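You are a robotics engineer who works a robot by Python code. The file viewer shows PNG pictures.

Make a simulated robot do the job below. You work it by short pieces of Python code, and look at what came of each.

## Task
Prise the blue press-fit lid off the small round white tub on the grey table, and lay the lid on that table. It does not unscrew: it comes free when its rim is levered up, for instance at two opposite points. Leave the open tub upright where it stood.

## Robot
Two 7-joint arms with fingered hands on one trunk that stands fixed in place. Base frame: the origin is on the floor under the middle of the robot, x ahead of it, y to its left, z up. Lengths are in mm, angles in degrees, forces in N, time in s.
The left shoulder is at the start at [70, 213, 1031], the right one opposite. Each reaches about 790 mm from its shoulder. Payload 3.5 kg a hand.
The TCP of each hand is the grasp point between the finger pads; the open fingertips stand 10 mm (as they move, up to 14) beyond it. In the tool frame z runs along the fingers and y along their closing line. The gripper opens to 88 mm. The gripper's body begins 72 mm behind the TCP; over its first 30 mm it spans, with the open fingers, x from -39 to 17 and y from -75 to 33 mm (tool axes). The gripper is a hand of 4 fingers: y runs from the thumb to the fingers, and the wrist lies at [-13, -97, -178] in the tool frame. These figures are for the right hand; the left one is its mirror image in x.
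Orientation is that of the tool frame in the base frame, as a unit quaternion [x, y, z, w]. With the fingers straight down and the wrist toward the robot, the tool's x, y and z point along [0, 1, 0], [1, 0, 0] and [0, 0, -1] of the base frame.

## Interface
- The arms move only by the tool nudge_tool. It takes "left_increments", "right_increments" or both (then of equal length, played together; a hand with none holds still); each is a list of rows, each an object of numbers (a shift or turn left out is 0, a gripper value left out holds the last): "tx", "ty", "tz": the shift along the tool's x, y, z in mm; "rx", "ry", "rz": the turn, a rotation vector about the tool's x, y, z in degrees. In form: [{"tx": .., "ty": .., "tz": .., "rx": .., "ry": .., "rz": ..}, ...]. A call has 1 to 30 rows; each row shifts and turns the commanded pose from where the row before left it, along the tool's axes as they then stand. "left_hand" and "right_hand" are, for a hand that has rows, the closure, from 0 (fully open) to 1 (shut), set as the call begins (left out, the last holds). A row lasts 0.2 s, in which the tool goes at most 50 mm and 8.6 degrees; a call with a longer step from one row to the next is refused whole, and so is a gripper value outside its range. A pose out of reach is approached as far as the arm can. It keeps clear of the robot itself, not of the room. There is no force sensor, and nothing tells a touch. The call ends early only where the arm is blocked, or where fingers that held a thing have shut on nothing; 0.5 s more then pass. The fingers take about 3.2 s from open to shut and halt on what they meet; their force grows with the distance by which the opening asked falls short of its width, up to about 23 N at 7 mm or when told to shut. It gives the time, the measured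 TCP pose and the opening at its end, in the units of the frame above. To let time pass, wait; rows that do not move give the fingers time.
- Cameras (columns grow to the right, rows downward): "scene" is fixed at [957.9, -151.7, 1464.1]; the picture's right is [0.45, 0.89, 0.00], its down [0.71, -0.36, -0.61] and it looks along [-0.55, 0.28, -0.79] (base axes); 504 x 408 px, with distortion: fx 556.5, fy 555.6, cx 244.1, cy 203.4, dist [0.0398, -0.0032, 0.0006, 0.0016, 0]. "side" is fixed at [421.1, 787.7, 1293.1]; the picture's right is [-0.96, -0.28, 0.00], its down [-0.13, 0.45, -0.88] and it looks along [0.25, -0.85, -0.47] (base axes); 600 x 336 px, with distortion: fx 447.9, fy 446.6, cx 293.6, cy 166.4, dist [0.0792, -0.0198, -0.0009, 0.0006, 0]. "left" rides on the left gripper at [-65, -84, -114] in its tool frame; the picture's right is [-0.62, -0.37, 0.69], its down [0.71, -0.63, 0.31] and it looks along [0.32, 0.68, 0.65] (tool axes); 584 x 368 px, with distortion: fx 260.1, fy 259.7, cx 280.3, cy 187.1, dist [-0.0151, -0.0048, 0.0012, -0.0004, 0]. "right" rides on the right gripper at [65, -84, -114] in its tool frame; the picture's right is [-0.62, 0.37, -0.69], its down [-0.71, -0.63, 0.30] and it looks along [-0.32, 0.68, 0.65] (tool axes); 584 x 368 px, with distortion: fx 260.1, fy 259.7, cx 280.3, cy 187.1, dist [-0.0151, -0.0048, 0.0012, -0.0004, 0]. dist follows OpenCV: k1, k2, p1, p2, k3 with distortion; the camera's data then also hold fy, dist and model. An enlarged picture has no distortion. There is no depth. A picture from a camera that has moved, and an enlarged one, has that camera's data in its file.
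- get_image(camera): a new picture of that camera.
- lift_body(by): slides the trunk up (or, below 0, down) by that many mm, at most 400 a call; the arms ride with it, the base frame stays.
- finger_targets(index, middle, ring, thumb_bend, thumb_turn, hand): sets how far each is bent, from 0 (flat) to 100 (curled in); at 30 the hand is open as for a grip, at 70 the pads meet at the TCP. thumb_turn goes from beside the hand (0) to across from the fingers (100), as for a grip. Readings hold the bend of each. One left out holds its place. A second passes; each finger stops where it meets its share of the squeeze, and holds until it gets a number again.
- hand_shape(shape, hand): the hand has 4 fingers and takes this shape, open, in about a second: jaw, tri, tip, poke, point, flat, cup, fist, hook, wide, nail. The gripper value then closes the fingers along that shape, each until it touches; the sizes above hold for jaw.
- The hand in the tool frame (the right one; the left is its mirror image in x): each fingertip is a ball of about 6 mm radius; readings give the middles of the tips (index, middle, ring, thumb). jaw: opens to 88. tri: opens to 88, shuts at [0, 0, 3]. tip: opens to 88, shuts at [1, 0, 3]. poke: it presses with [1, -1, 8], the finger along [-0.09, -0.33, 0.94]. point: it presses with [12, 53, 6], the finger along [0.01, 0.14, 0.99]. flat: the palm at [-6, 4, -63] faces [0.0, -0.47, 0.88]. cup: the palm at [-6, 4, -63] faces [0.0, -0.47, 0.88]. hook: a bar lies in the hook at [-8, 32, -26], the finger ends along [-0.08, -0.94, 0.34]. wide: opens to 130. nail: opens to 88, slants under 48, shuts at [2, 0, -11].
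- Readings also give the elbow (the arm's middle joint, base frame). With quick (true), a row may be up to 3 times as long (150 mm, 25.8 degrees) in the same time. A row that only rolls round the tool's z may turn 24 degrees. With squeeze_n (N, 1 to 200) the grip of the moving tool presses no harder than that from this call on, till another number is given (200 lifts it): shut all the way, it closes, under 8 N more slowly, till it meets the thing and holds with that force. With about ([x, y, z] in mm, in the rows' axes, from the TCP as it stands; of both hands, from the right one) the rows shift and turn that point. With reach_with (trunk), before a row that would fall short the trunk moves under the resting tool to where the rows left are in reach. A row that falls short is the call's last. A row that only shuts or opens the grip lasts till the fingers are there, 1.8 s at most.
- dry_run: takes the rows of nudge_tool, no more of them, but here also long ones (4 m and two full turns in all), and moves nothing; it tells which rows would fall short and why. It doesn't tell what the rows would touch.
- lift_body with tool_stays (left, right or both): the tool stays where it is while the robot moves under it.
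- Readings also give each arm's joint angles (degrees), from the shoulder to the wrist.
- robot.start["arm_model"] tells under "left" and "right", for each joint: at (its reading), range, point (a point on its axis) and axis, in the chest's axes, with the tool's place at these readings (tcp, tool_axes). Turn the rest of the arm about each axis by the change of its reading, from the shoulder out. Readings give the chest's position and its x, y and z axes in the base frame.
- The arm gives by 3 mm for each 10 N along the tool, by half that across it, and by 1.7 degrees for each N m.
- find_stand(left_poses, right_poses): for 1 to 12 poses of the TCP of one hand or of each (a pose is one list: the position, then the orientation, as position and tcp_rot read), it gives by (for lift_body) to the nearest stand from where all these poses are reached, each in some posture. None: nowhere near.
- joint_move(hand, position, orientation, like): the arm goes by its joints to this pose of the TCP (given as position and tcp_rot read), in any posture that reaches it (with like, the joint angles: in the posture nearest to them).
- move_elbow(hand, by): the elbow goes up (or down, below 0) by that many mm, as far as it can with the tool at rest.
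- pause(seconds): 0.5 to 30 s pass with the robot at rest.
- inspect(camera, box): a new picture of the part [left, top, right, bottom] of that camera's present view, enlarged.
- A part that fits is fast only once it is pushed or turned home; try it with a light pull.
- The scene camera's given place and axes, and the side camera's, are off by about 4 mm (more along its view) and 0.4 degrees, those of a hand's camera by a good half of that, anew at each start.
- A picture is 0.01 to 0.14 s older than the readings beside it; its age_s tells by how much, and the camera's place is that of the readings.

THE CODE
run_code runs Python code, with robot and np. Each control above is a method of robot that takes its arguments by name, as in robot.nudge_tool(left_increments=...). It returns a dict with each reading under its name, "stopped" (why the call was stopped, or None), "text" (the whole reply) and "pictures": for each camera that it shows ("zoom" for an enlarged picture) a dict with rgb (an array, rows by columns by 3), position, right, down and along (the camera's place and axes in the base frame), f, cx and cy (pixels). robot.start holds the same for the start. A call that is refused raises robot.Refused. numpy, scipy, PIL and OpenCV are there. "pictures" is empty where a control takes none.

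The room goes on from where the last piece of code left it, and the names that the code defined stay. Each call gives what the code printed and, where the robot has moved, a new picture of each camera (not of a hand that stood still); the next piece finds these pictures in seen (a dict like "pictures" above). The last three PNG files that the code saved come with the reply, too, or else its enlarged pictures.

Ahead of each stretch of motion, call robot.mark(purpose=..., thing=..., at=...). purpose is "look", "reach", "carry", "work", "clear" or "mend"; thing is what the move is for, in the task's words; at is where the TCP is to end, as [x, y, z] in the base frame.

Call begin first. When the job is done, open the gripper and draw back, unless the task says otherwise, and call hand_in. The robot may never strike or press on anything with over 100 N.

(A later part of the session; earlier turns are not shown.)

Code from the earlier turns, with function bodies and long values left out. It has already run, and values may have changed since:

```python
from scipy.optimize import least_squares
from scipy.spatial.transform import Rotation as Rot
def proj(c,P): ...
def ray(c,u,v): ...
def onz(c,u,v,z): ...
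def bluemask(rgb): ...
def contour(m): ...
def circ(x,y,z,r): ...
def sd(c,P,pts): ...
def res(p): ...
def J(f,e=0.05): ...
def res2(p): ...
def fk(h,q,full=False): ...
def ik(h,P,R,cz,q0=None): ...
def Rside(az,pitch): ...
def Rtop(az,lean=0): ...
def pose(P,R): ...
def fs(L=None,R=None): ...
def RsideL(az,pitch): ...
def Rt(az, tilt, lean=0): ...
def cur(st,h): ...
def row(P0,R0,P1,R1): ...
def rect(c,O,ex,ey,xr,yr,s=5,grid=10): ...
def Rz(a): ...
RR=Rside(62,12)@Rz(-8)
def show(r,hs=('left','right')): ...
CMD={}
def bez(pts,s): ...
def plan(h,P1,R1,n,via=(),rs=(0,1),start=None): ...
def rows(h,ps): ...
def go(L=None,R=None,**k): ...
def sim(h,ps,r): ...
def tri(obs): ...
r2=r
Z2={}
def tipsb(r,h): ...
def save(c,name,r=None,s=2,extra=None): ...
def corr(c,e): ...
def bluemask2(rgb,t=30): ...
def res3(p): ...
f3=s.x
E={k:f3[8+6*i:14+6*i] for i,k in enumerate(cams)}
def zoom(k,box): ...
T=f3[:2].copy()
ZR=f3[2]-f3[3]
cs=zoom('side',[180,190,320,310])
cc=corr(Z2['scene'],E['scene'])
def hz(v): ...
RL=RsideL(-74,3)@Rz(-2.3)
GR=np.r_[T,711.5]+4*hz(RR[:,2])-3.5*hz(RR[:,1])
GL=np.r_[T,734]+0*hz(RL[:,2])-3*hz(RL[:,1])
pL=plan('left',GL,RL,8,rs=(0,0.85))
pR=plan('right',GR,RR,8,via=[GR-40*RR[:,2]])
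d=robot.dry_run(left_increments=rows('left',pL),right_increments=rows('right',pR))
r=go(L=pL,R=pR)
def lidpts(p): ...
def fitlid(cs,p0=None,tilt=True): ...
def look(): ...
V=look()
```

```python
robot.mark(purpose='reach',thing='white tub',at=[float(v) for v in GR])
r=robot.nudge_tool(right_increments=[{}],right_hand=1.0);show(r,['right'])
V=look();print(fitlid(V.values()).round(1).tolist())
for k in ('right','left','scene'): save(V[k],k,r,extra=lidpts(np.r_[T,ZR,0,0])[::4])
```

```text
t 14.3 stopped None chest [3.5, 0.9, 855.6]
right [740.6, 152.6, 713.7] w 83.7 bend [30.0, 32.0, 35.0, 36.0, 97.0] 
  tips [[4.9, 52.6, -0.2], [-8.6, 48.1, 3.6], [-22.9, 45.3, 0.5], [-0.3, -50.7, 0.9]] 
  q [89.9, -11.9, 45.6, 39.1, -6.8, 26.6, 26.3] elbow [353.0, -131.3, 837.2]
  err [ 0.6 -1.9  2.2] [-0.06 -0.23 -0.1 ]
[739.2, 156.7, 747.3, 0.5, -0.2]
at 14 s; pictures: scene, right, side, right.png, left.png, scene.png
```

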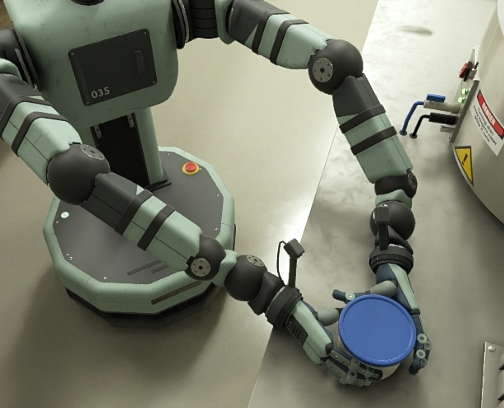

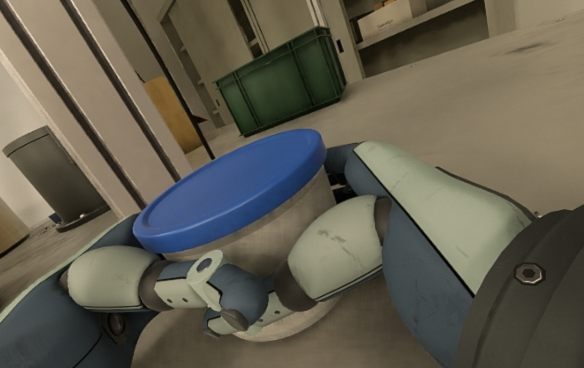

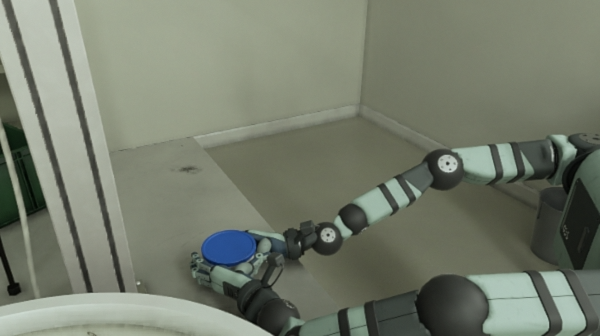

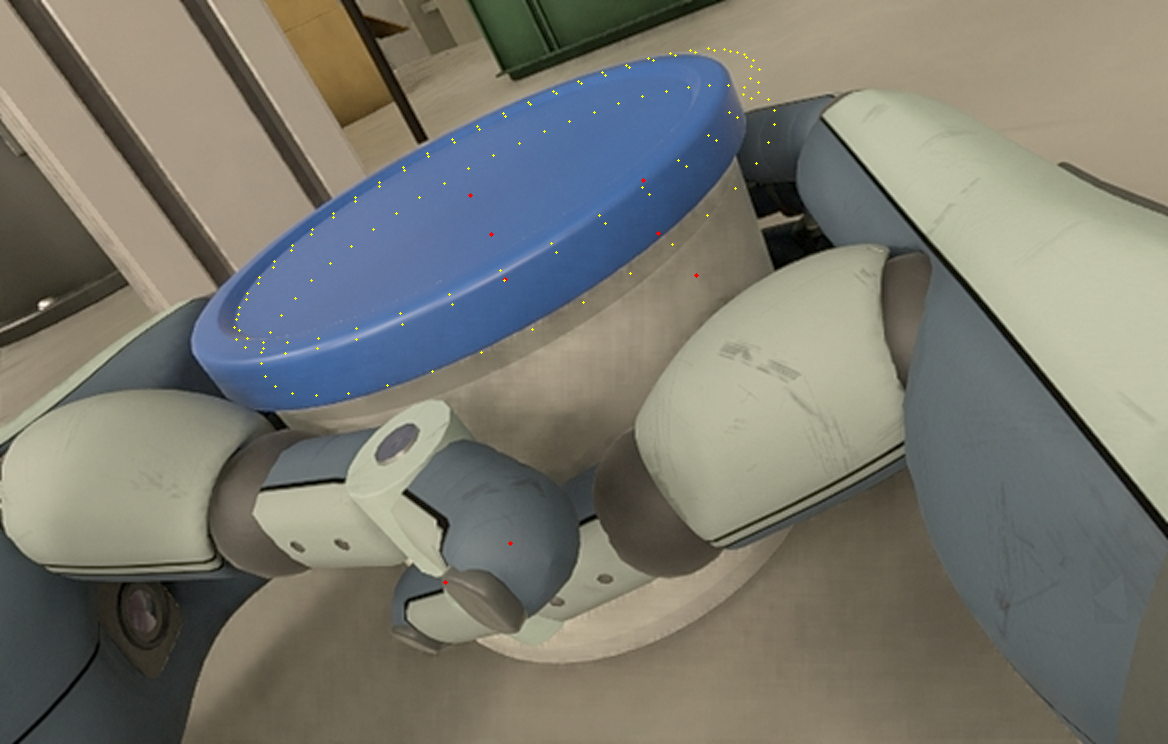

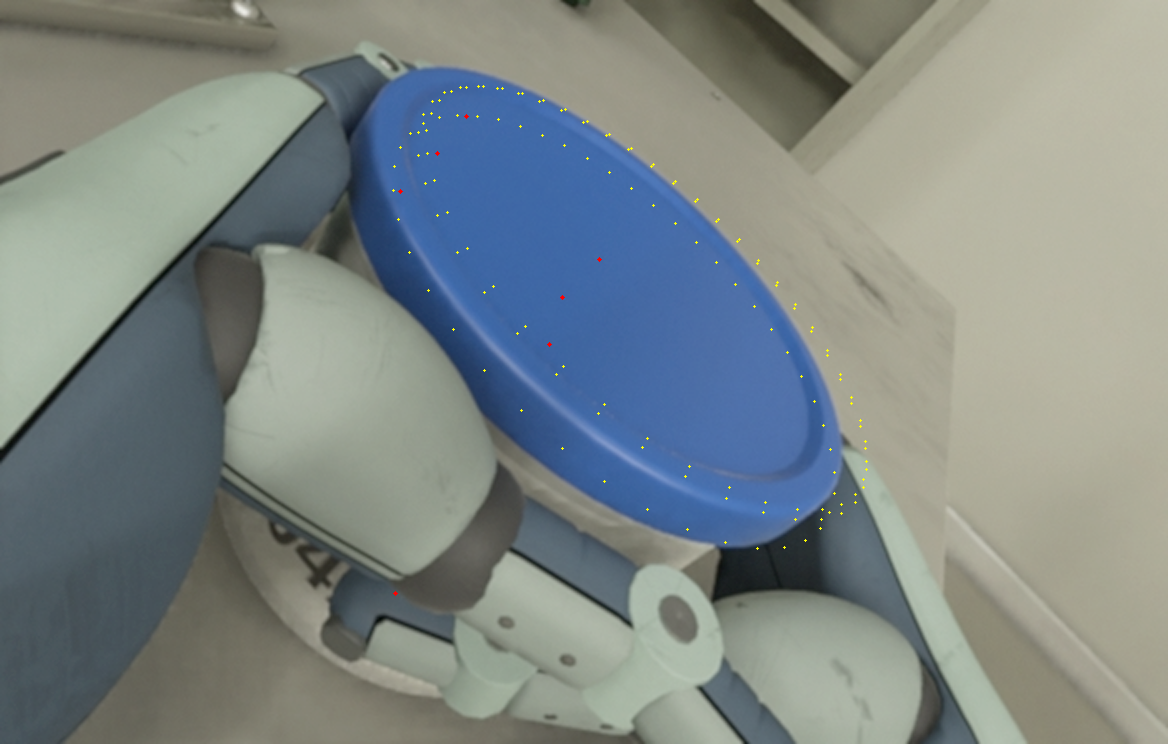

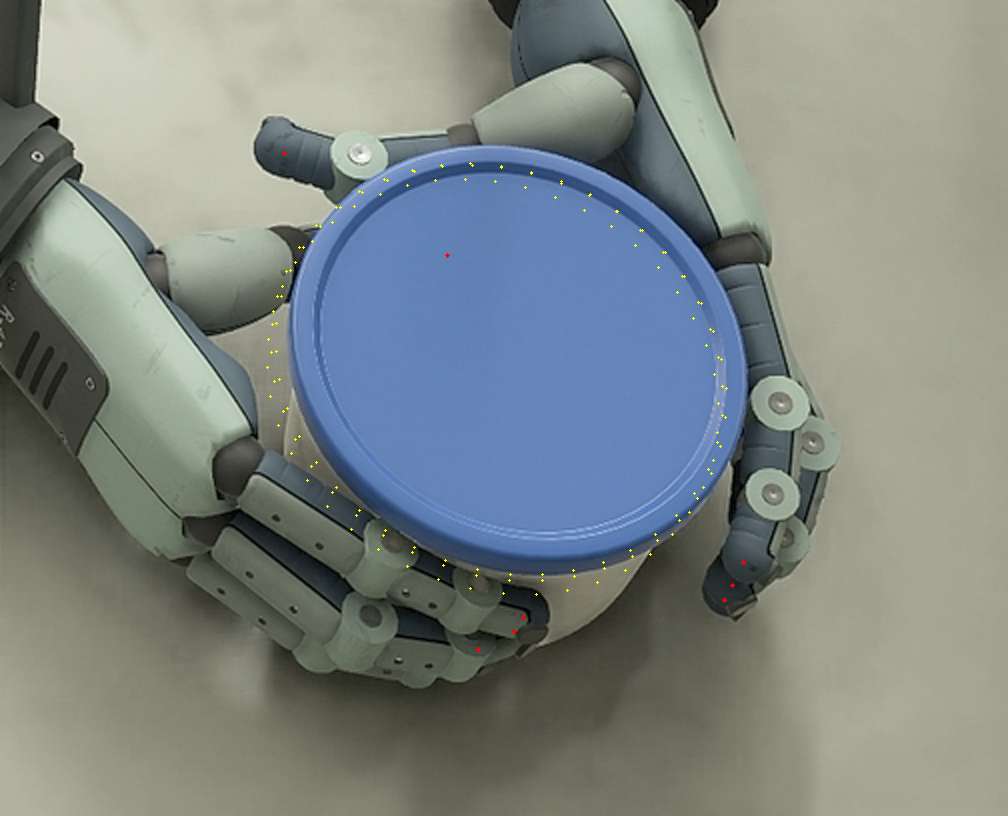

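```python
P,R=CMD['right'];P1=P+[2,-7,-0.5]
robot.mark(purpose='mend',thing='white tub',at=[float(v) for v in P1])
r=go(R=plan('right',P1,R,3));show(r)
V=look();lp=fitlid(V.values());print(lp.round(1).tolist())
for k in ('right','left'): print(k,fitlid([V[k]],tilt=False).round(1))
for k in ('right','left','scene'): save(V[k],k,r,extra=lidpts(np.r_[T,ZR,0,0])[::4])
```

```text
t 15.3 stopped None chest [3.4, 0.9, 855.6]
left [737.6, 147.4, 734.1] w 129.8 bend [13.0, 15.0, 12.0, 0.0, 100.0] 
  tips [[-4.3, 69.8, -11.8], [8.7, 70.8, -11.3], [23.1, 70.9, -13.3], [0.7, -71.0, -14.9]] 
  q [97.4, 23.7, 21.8, 50.0, -47.6, 3.5, 42.3] elbow [343.2, 322.1, 864.0]
  err [-0.7 -1.2  0.1] [0.16 0.02 0.1 ]
right [743.1, 147.3, 712.2] w 85.0 bend [29.0, 31.0, 34.0, 37.0, 97.0] 
  tips [[5.2, 52.9, -0.9], [-8.2, 49.7, 3.5], [-22.5, 45.7, 0.1], [1.0, -50.3, 1.5]] 
  q [89.9, -11.2, 45.3, 39.2, -7.3, 26.2, 26.3] elbow [357.3, -133.1, 838.0]
  err [ 1.1 -0.2  1.2] [-0.2  -0.33 -0.23]
[743.5, 150.2, 746.8, 0.6, -0.4]
right [742.1 149.1 746.9   0.   -0. ]
left [744.2 150.5 746.7   0.   -0. ]
at 15 s; pictures: scene, right, side, right.png, left.png, scene.png
```

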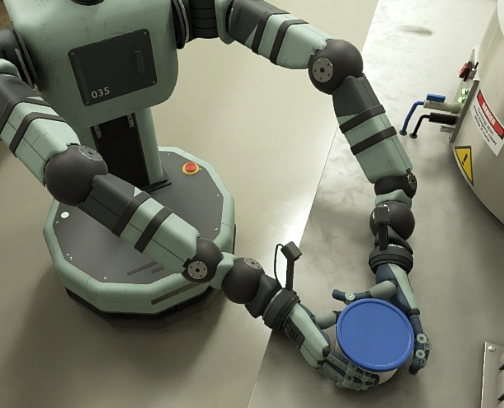

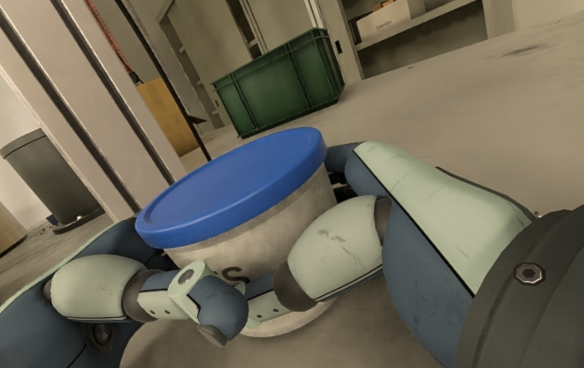

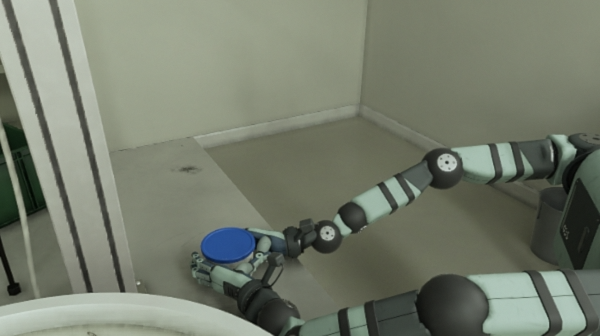

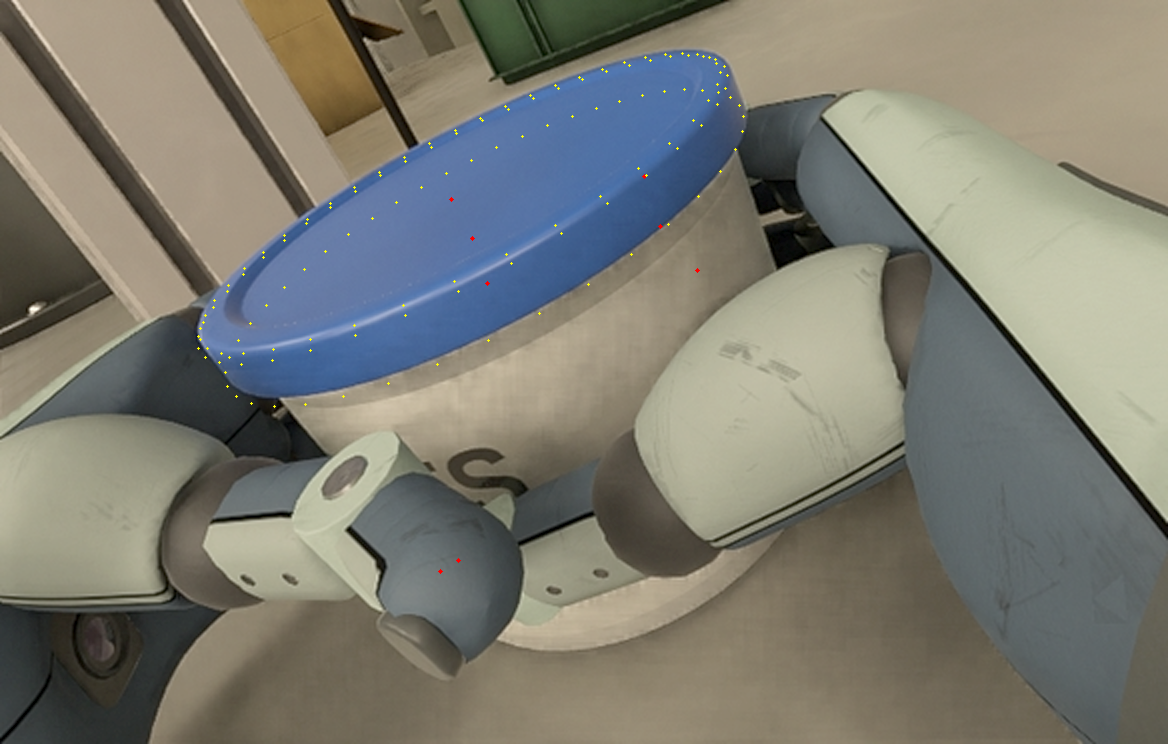

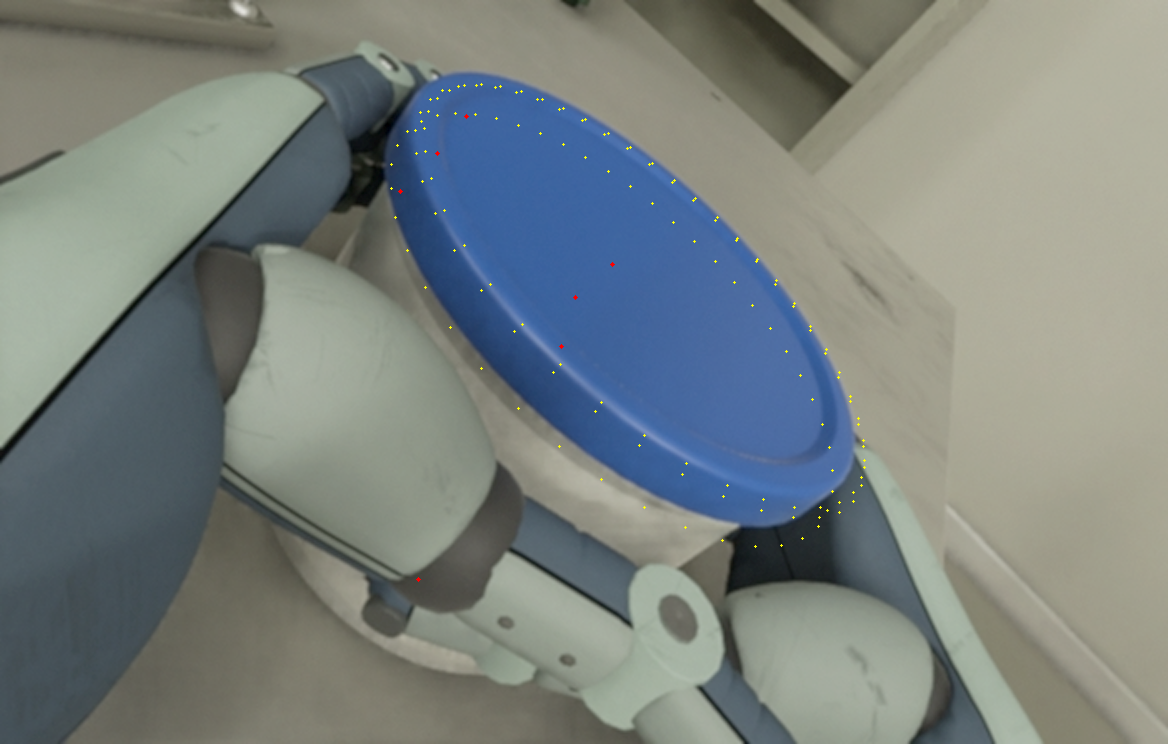

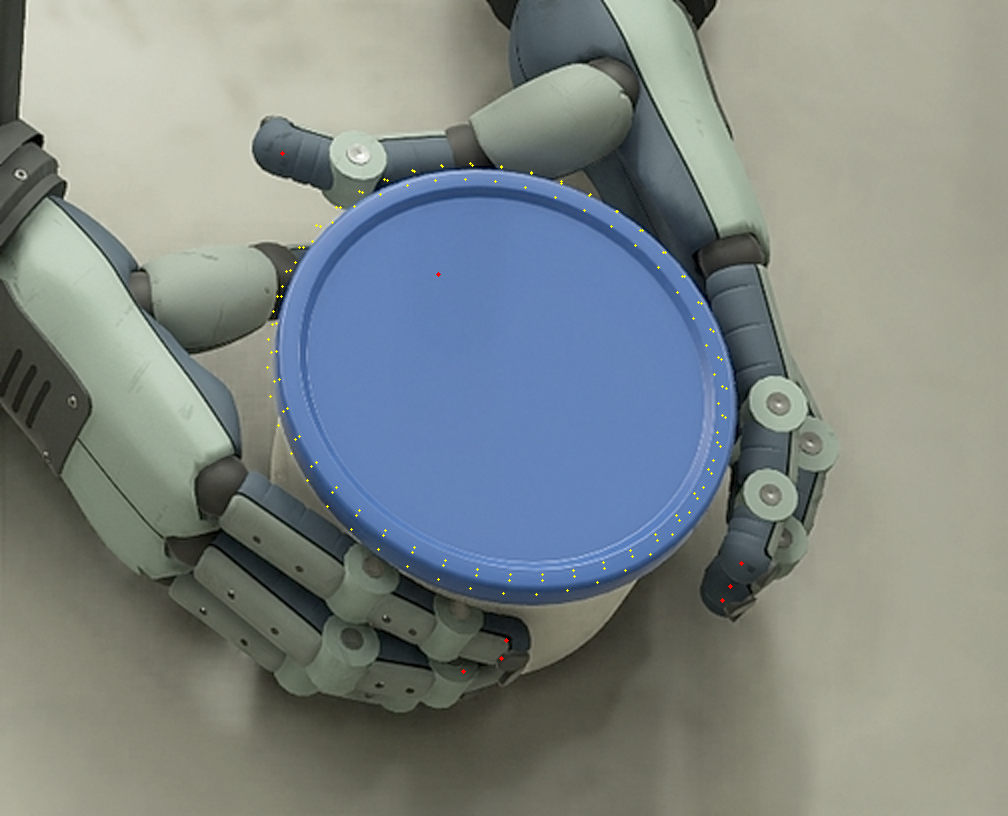

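```python
P,R=CMD['left'];P1=P+4.5*hz(R[:,1])-1.0*hz(R[:,2])
robot.mark(purpose='reach',thing='rim of the blue lid',at=[float(v) for v in P1])
ps=plan('left',P1,R,2);ps+= [ps[-1]]*6
r=go(L=ps,left_hand=1.0,squeeze_n=5);show(r)
def check(pics=('right','left','scene')):
    global V,lp
    V=look();lp=fitlid(V.values(),lp);print('lid',lp.round(1).tolist())
    for k in pics: save(V[k],k,r)
check()
```

```text
t 17.3 stopped None chest [3.3, 0.8, 855.6]
left [742.5, 149.5, 733.9] w 95.7 bend [24.0, 27.0, 26.0, 22.0, 97.0] 
  tips [[-5.0, 57.8, -3.3], [9.1, 54.6, 1.2], [22.6, 55.6, -2.9], [-0.2, -54.8, 0.1]] 
  q [96.0, 23.3, 22.4, 47.1, -47.6, 2.3, 43.3] elbow [347.7, 321.3, 859.0]
  err [ 0.1 -1.3 -0.1] [0.16 0.02 0.1 ]
right [742.8, 146.9, 712.0] w 85.0 bend [29.0, 31.0, 34.0, 37.0, 97.0] 
  tips [[5.2, 52.9, -0.9], [-8.2, 49.7, 3.5], [-22.5, 45.7, 0.1], [-0.1, -50.6, 0.4]] 
  q [90.0, -11.1, 45.3, 39.4, -7.3, 26.3, 26.3] elbow [355.1, -135.2, 837.6]
  err [ 0.8 -0.6  1. ] [-0.16 -0.21 -0.22]
lid [743.4, 149.5, 746.8, 0.4, -1.2]
at 17 s; pictures: scene, left, side, right.png, left.png, scene.png
```

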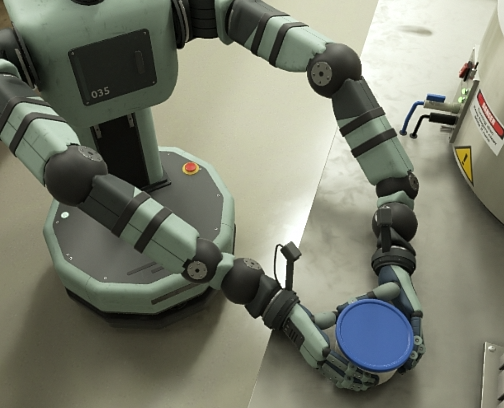

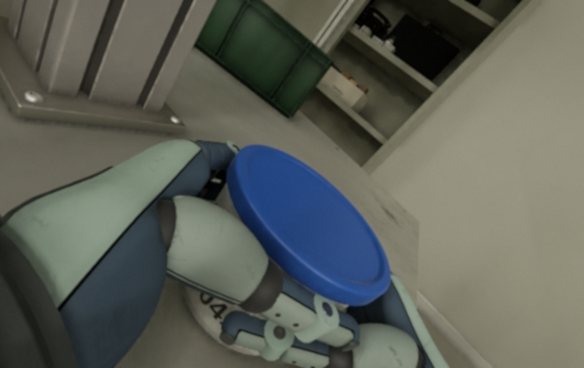

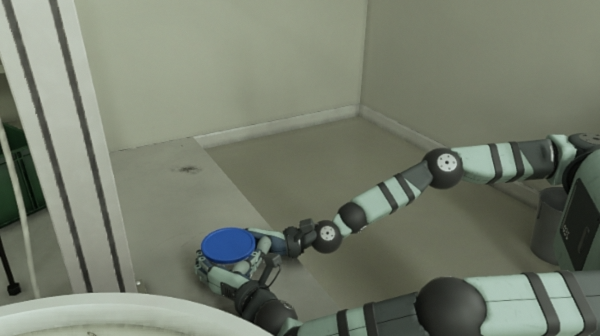

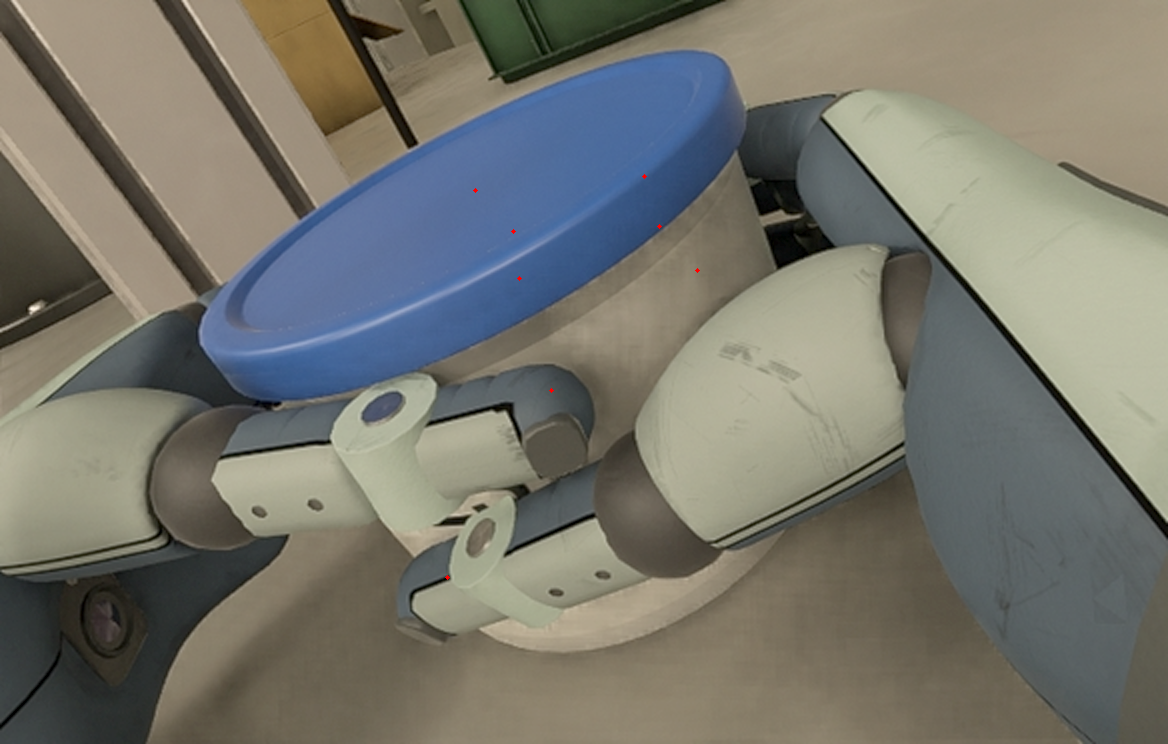

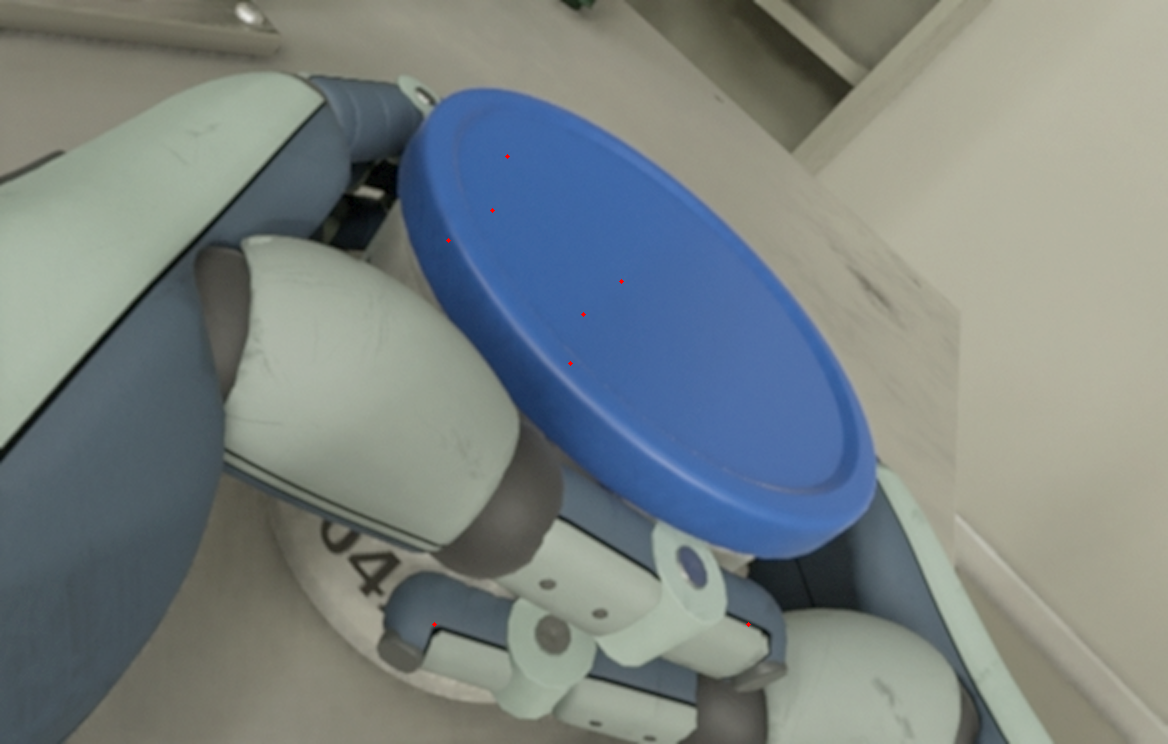

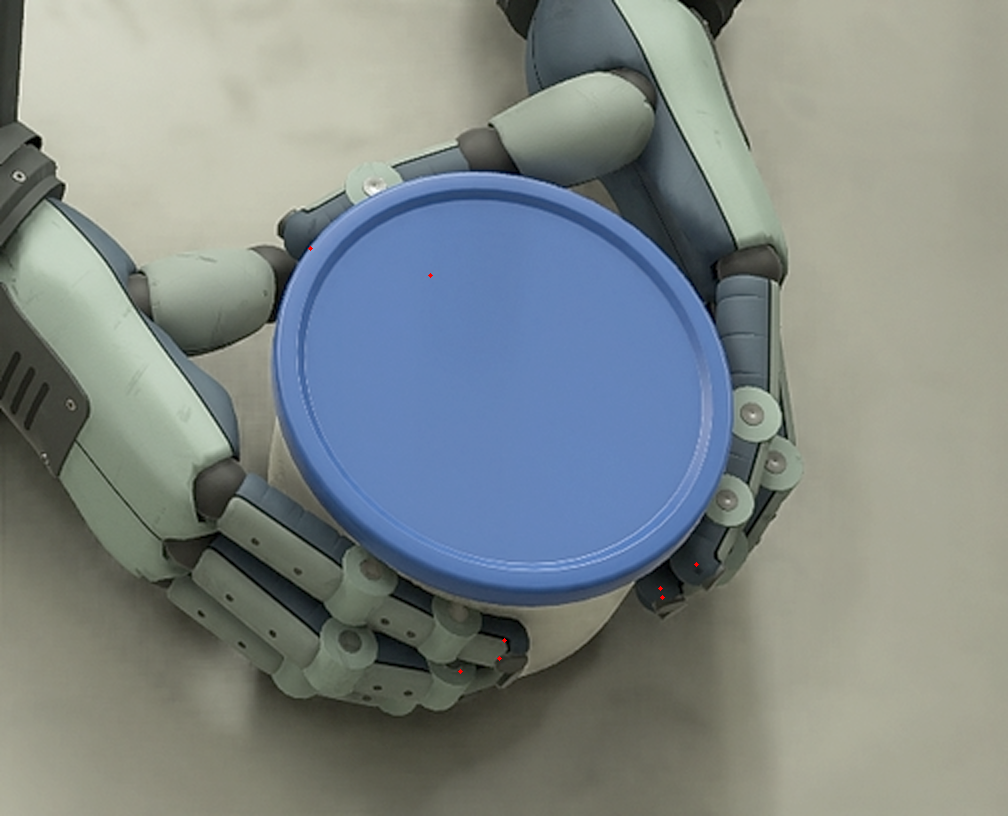

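```python
F0=CMD['left']
def fork(ht,hi):
    P,R=F0;ax=hz(R[:,2]);y=hz(R[:,1]);c=P+[0,0,8]
    a=(ht-hi)/104.
    Q=Rot.from_rotvec(ax*a).as_matrix()
    if (Q@(-y))[2]*a<0: Q=Q.T
    return c+Q@(P-c)+[0,0,(ht+hi)/2],Q@R
H=np.zeros(2)
def lever(ht,hi,n):
    global H,r
    ps=[fork(*(H+(np.array([ht,hi])-H)*i/n)) for i in range(1,n+1)];H=np.array([ht,hi],float)
    robot.mark(purpose='work',thing='rim of the blue lid',at=[float(v) for v in ps[-1][0]])
    r=go(L=ps);show(r)
lever(9,2,6);check()
```

```text
t 18.9 stopped None chest [3.5, 0.9, 855.6]
left [741.7, 150.2, 739.1] w 95.9 bend [26.0, 26.0, 26.0, 17.0, 99.0] 
  tips [[-5.0, 55.4, -2.5], [8.9, 55.4, 1.1], [22.6, 55.6, -2.9], [2.1, -50.5, 0.8]] 
  q [98.4, 23.7, 22.3, 49.6, -45.3, 1.0, 45.7] elbow [347.8, 322.0, 868.4]
  err [-0.2 -0.4 -0.4] [ 0.33 -0.46  0.42]
right [743.9, 145.6, 714.7] w 85.0 bend [29.0, 31.0, 34.0, 37.0, 96.0] 
  tips [[5.1, 52.9, -0.4], [-8.2, 49.7, 3.5], [-22.5, 45.7, 0.1], [2.3, -50.0, 1.8]] 
  q [90.3, -10.9, 45.7, 39.7, -6.9, 26.0, 26.7] elbow [353.8, -136.4, 837.4]
  err [ 1.9 -1.9  3.7] [ 0.3   0.26 -0.27]
lid [744.9, 149.2, 749.9, 1.3, 1.0]
at 19 s; pictures: scene, left, side, right.png, left.png, scene.png
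```

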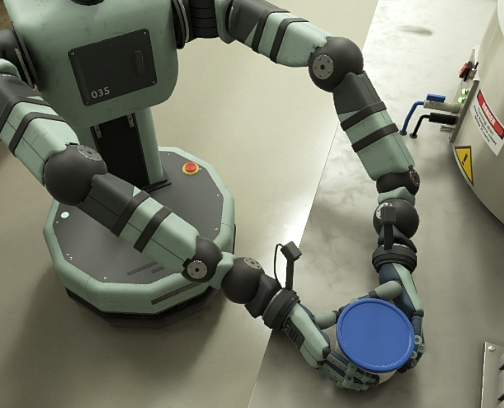

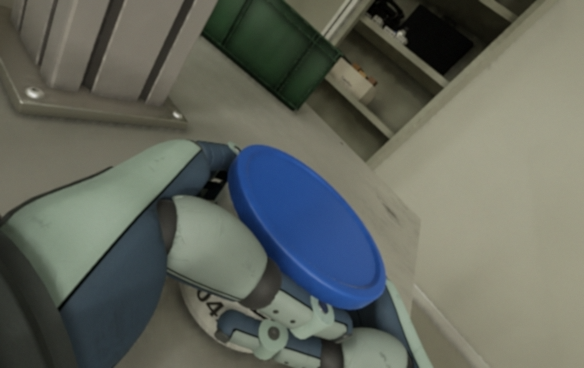

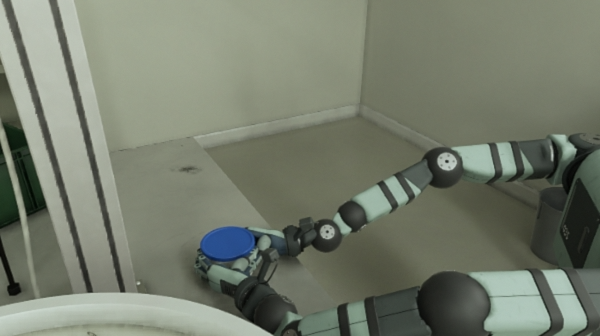

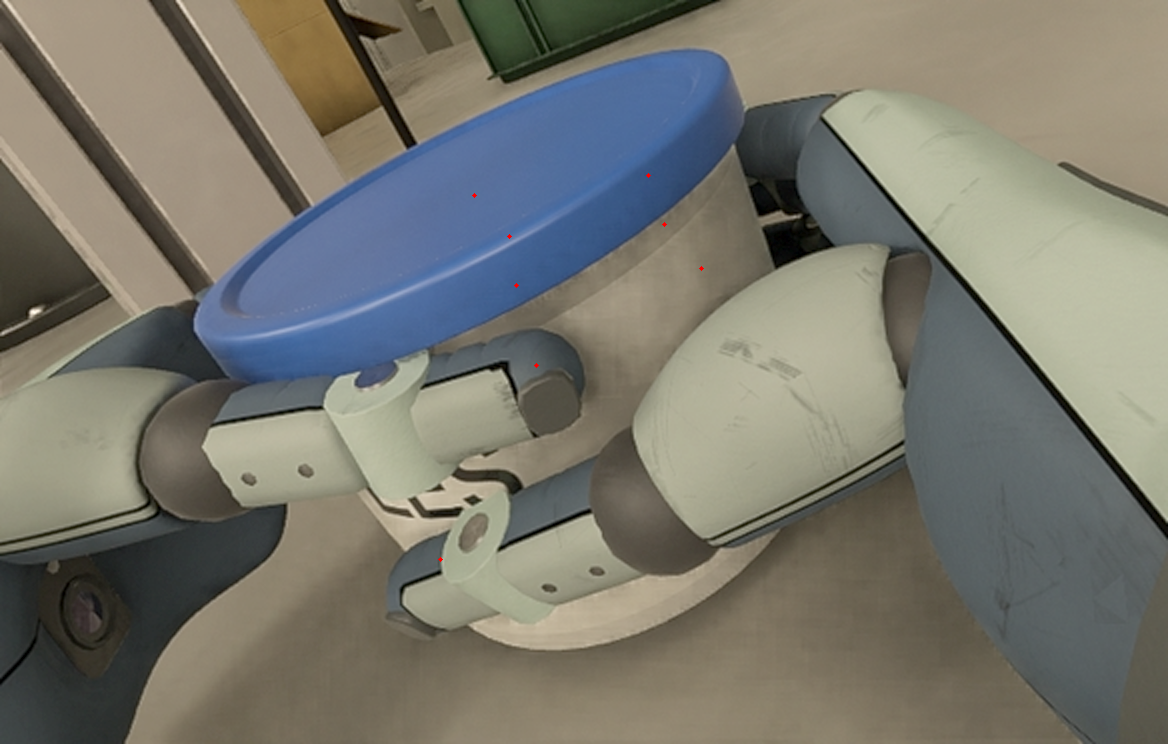

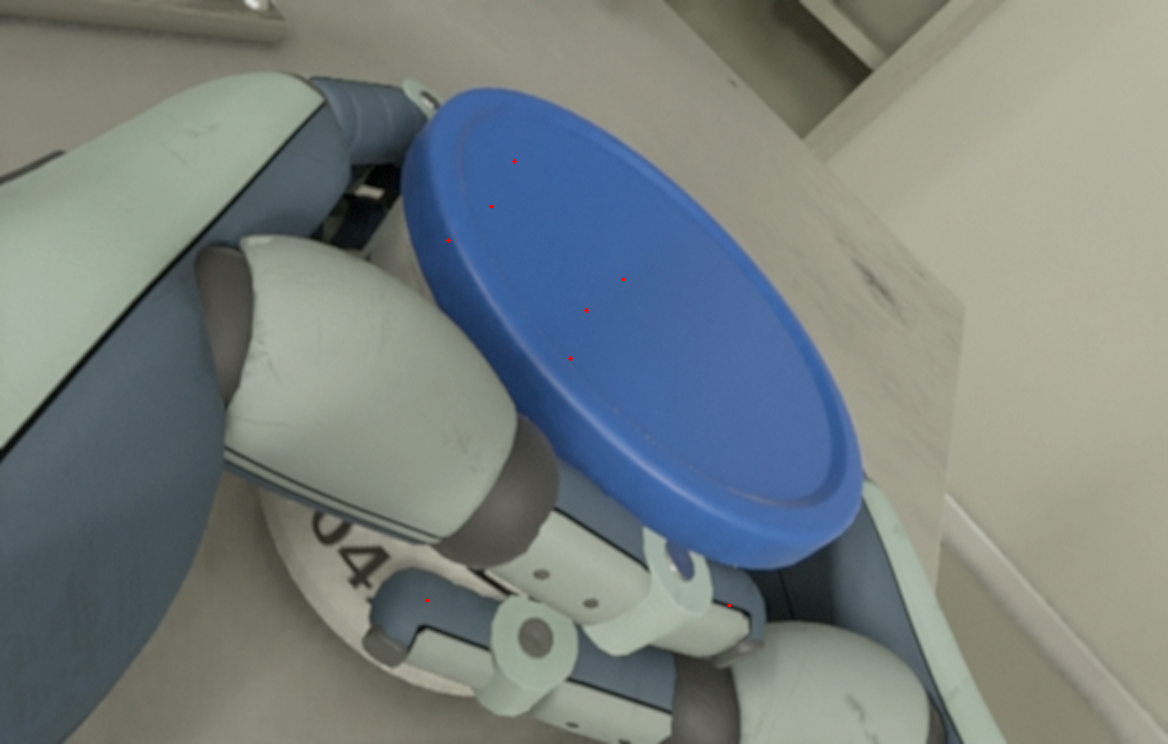

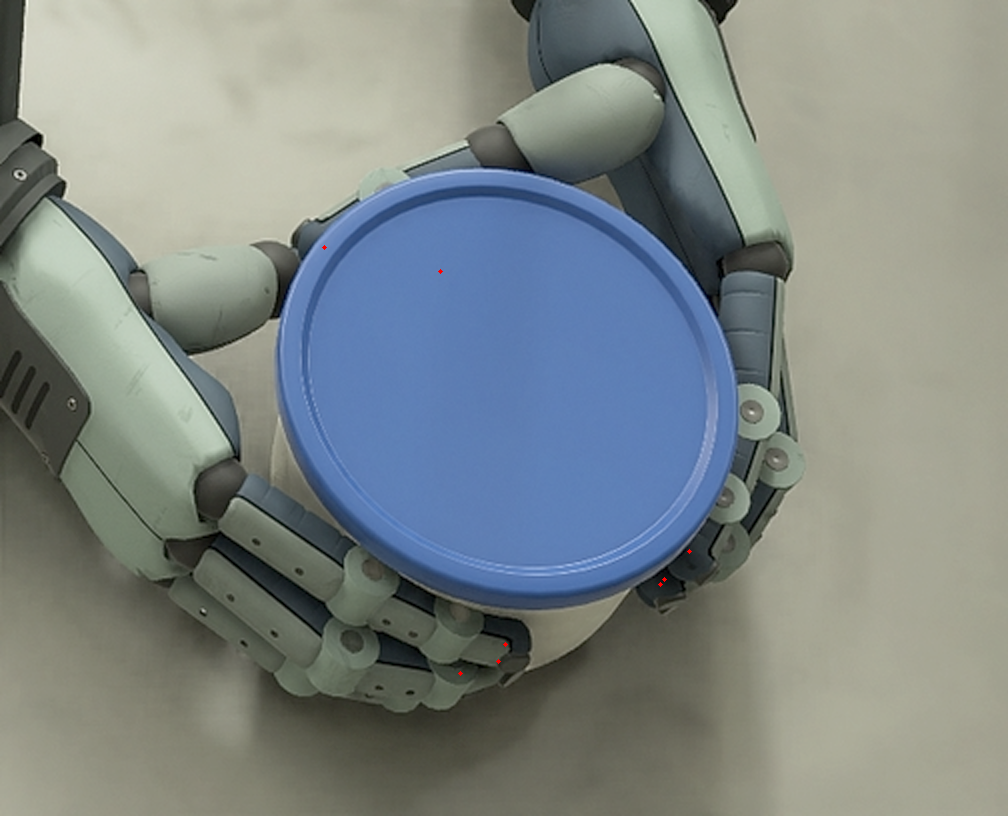

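```python
G0=CMD['right'];D=0.
def lever(ht,hi,dn,n):
    global H,r,D
    ps=[fork(*(H+(np.array([ht,hi])-H)*i/n)) for i in range(1,n+1)];H=np.array([ht,hi],float)
    pr=[(G0[0]-[0,0,D+(dn-D)*i/n],G0[1]) for i in range(1,n+1)] if dn!=D else None;D=dn
    robot.mark(purpose='work',thing='rim of the blue lid',at=[float(v) for v in ps[-1][0]])
    r=go(L=ps,R=pr);show(r)
lever(13,0,3,5);check()
```

```text
t 20.4 stopped None chest [3.4, 0.9, 855.6]
left [741.6, 150.0, 739.9] w 97.0 bend [27.0, 26.0, 25.0, 34.0, 98.0] 
  tips [[-4.2, 55.5, -2.4], [10.1, 55.6, -0.1], [24.2, 57.4, -2.9], [1.6, -51.1, 1.3]] 
  q [99.6, 24.1, 22.4, 50.9, -43.8, -0.6, 48.1] elbow [343.9, 322.5, 874.4]
  err [ 0.2 -0.5 -0.7] [ 0.05 -0.61  0.15]
right [744.1, 146.3, 711.8] w 84.7 bend [30.0, 31.0, 35.0, 36.0, 96.0] 
  tips [[4.8, 51.9, -0.5], [-9.1, 47.6, 3.1], [-23.5, 45.2, 0.0], [1.1, -51.1, 1.0]] 
  q [90.0, -11.0, 45.5, 39.4, -7.2, 25.9, 26.6] elbow [358.4, -137.0, 836.3]
  err [ 2.1 -1.2  3.8] [ 0.24  0.23 -0.2 ]
lid [744.2, 149.7, 751.3, 0.8, 6.2]
at 20 s; pictures: scene, left, side, right.png, left.png, scene.png
```

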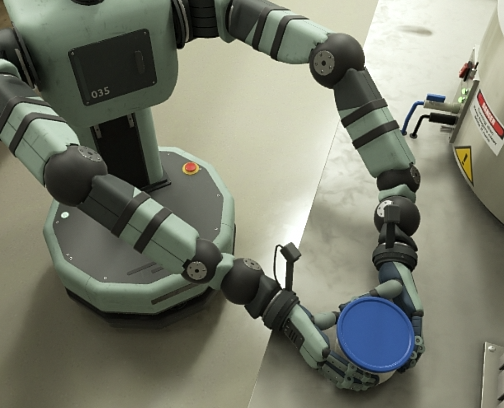

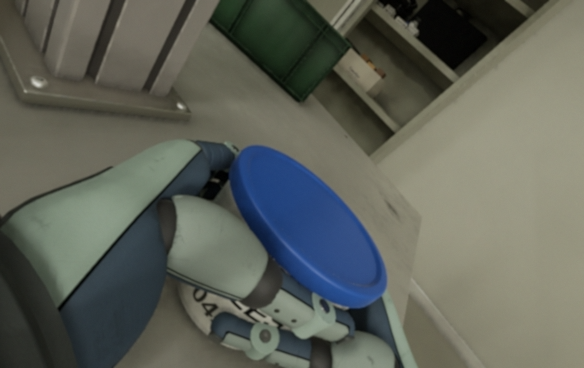

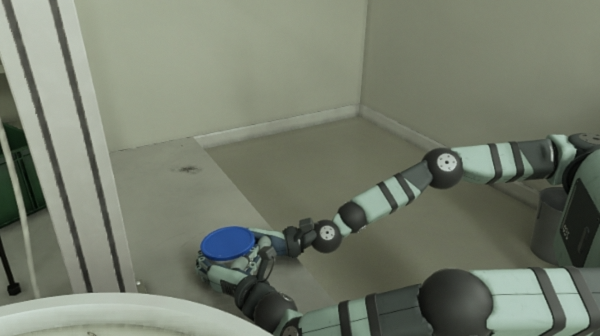

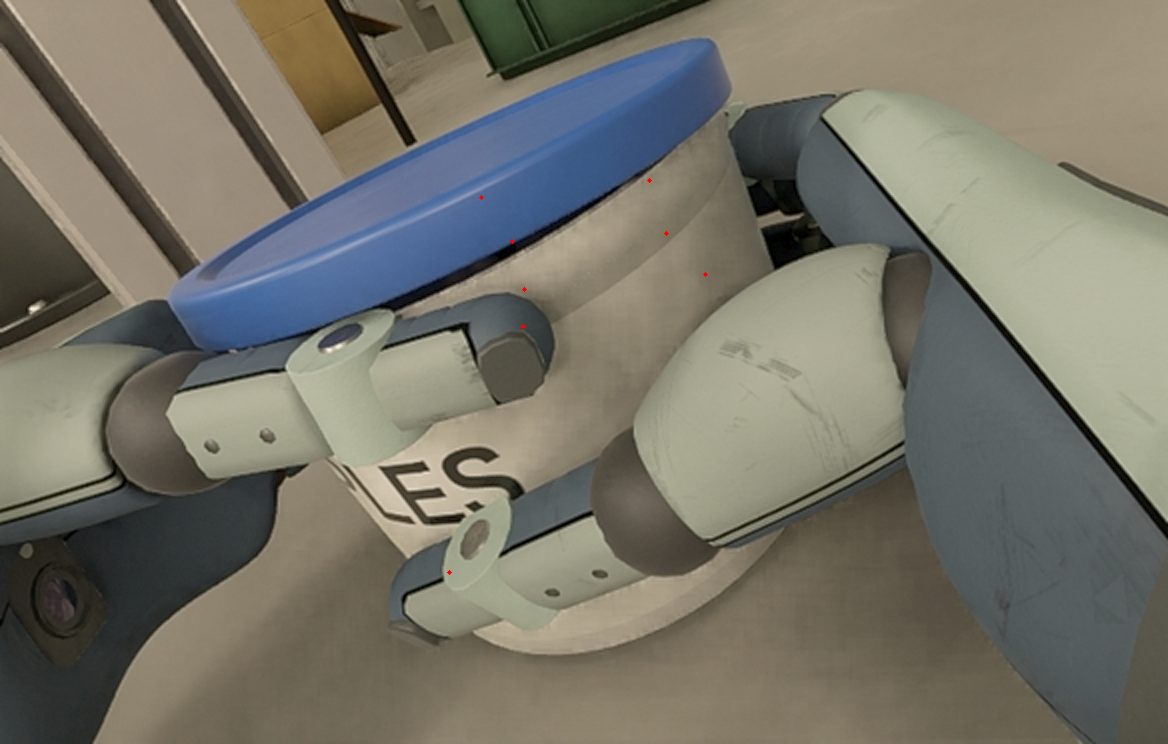

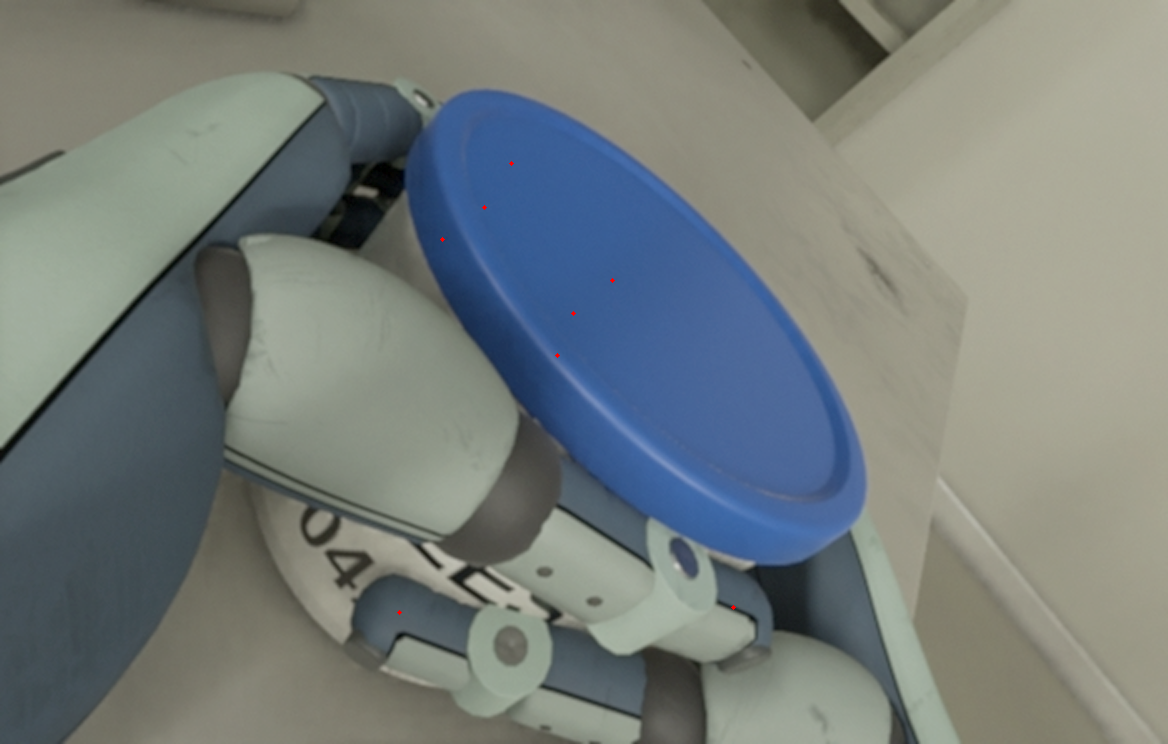

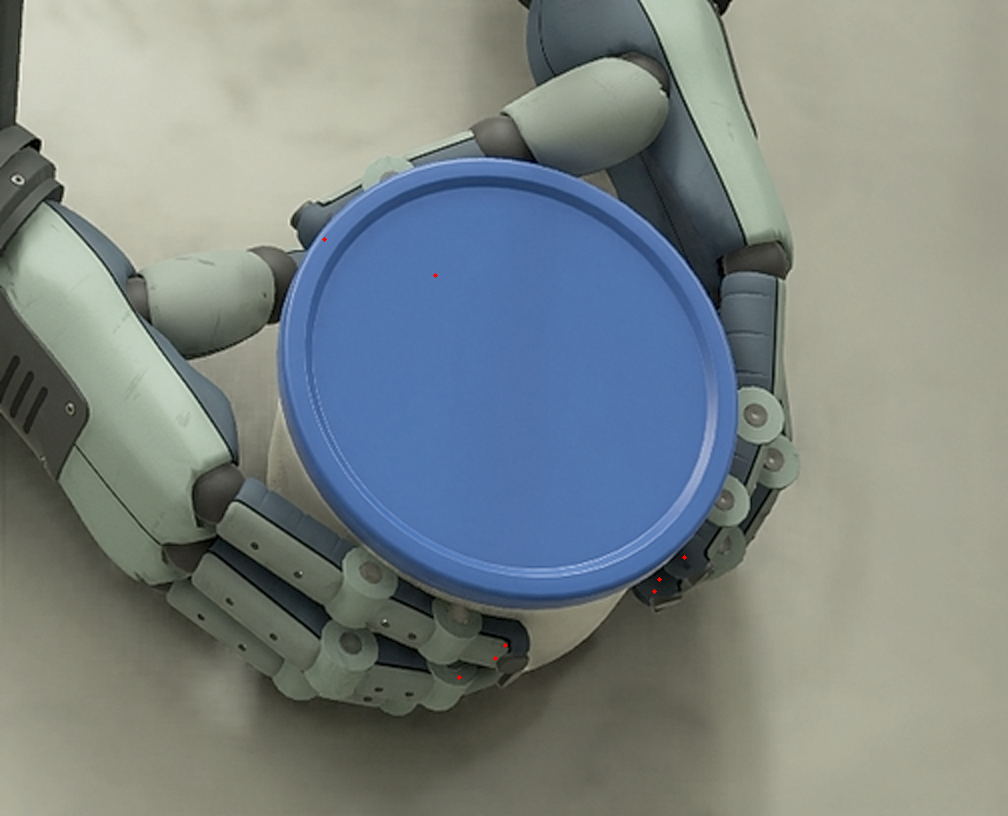

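```python
lever(11.5,11,3,7);check(('right','left','side'))
```

```text
t 22.3 stopped None chest [3.5, 0.9, 855.6]
left [741.5, 150.5, 745.3] w 95.4 bend [27.0, 27.0, 26.0, 17.0, 98.0] 
  tips [[-4.2, 55.5, -2.4], [11.4, 55.3, 1.0], [24.5, 55.7, -2.4], [2.5, -51.2, -0.4]] 
  q [98.0, 23.8, 22.3, 49.0, -47.0, 2.2, 43.6] elbow [344.7, 320.9, 865.5]
  err [-0.9 -0.3  0. ] [-0.2  -0.02  0.29]
right [744.3, 146.0, 712.6] w 85.0 bend [30.0, 31.0, 35.0, 36.0, 97.0] 
  tips [[5.7, 52.4, 0.2], [-7.6, 48.9, 2.9], [-22.4, 44.7, 0.1], [1.1, -51.1, 1.0]] 
  q [89.7, -11.2, 45.4, 38.9, -7.4, 26.1, 26.5] elbow [357.1, -133.7, 834.9]
  err [ 2.3 -1.5  4.6] [ 0.24 -0.27 -0.39]
lid [743.6, 149.2, 753.2, 5.6, 1.9]
at 22 s; pictures: scene, left, side, right.png, left.png, side.png
```

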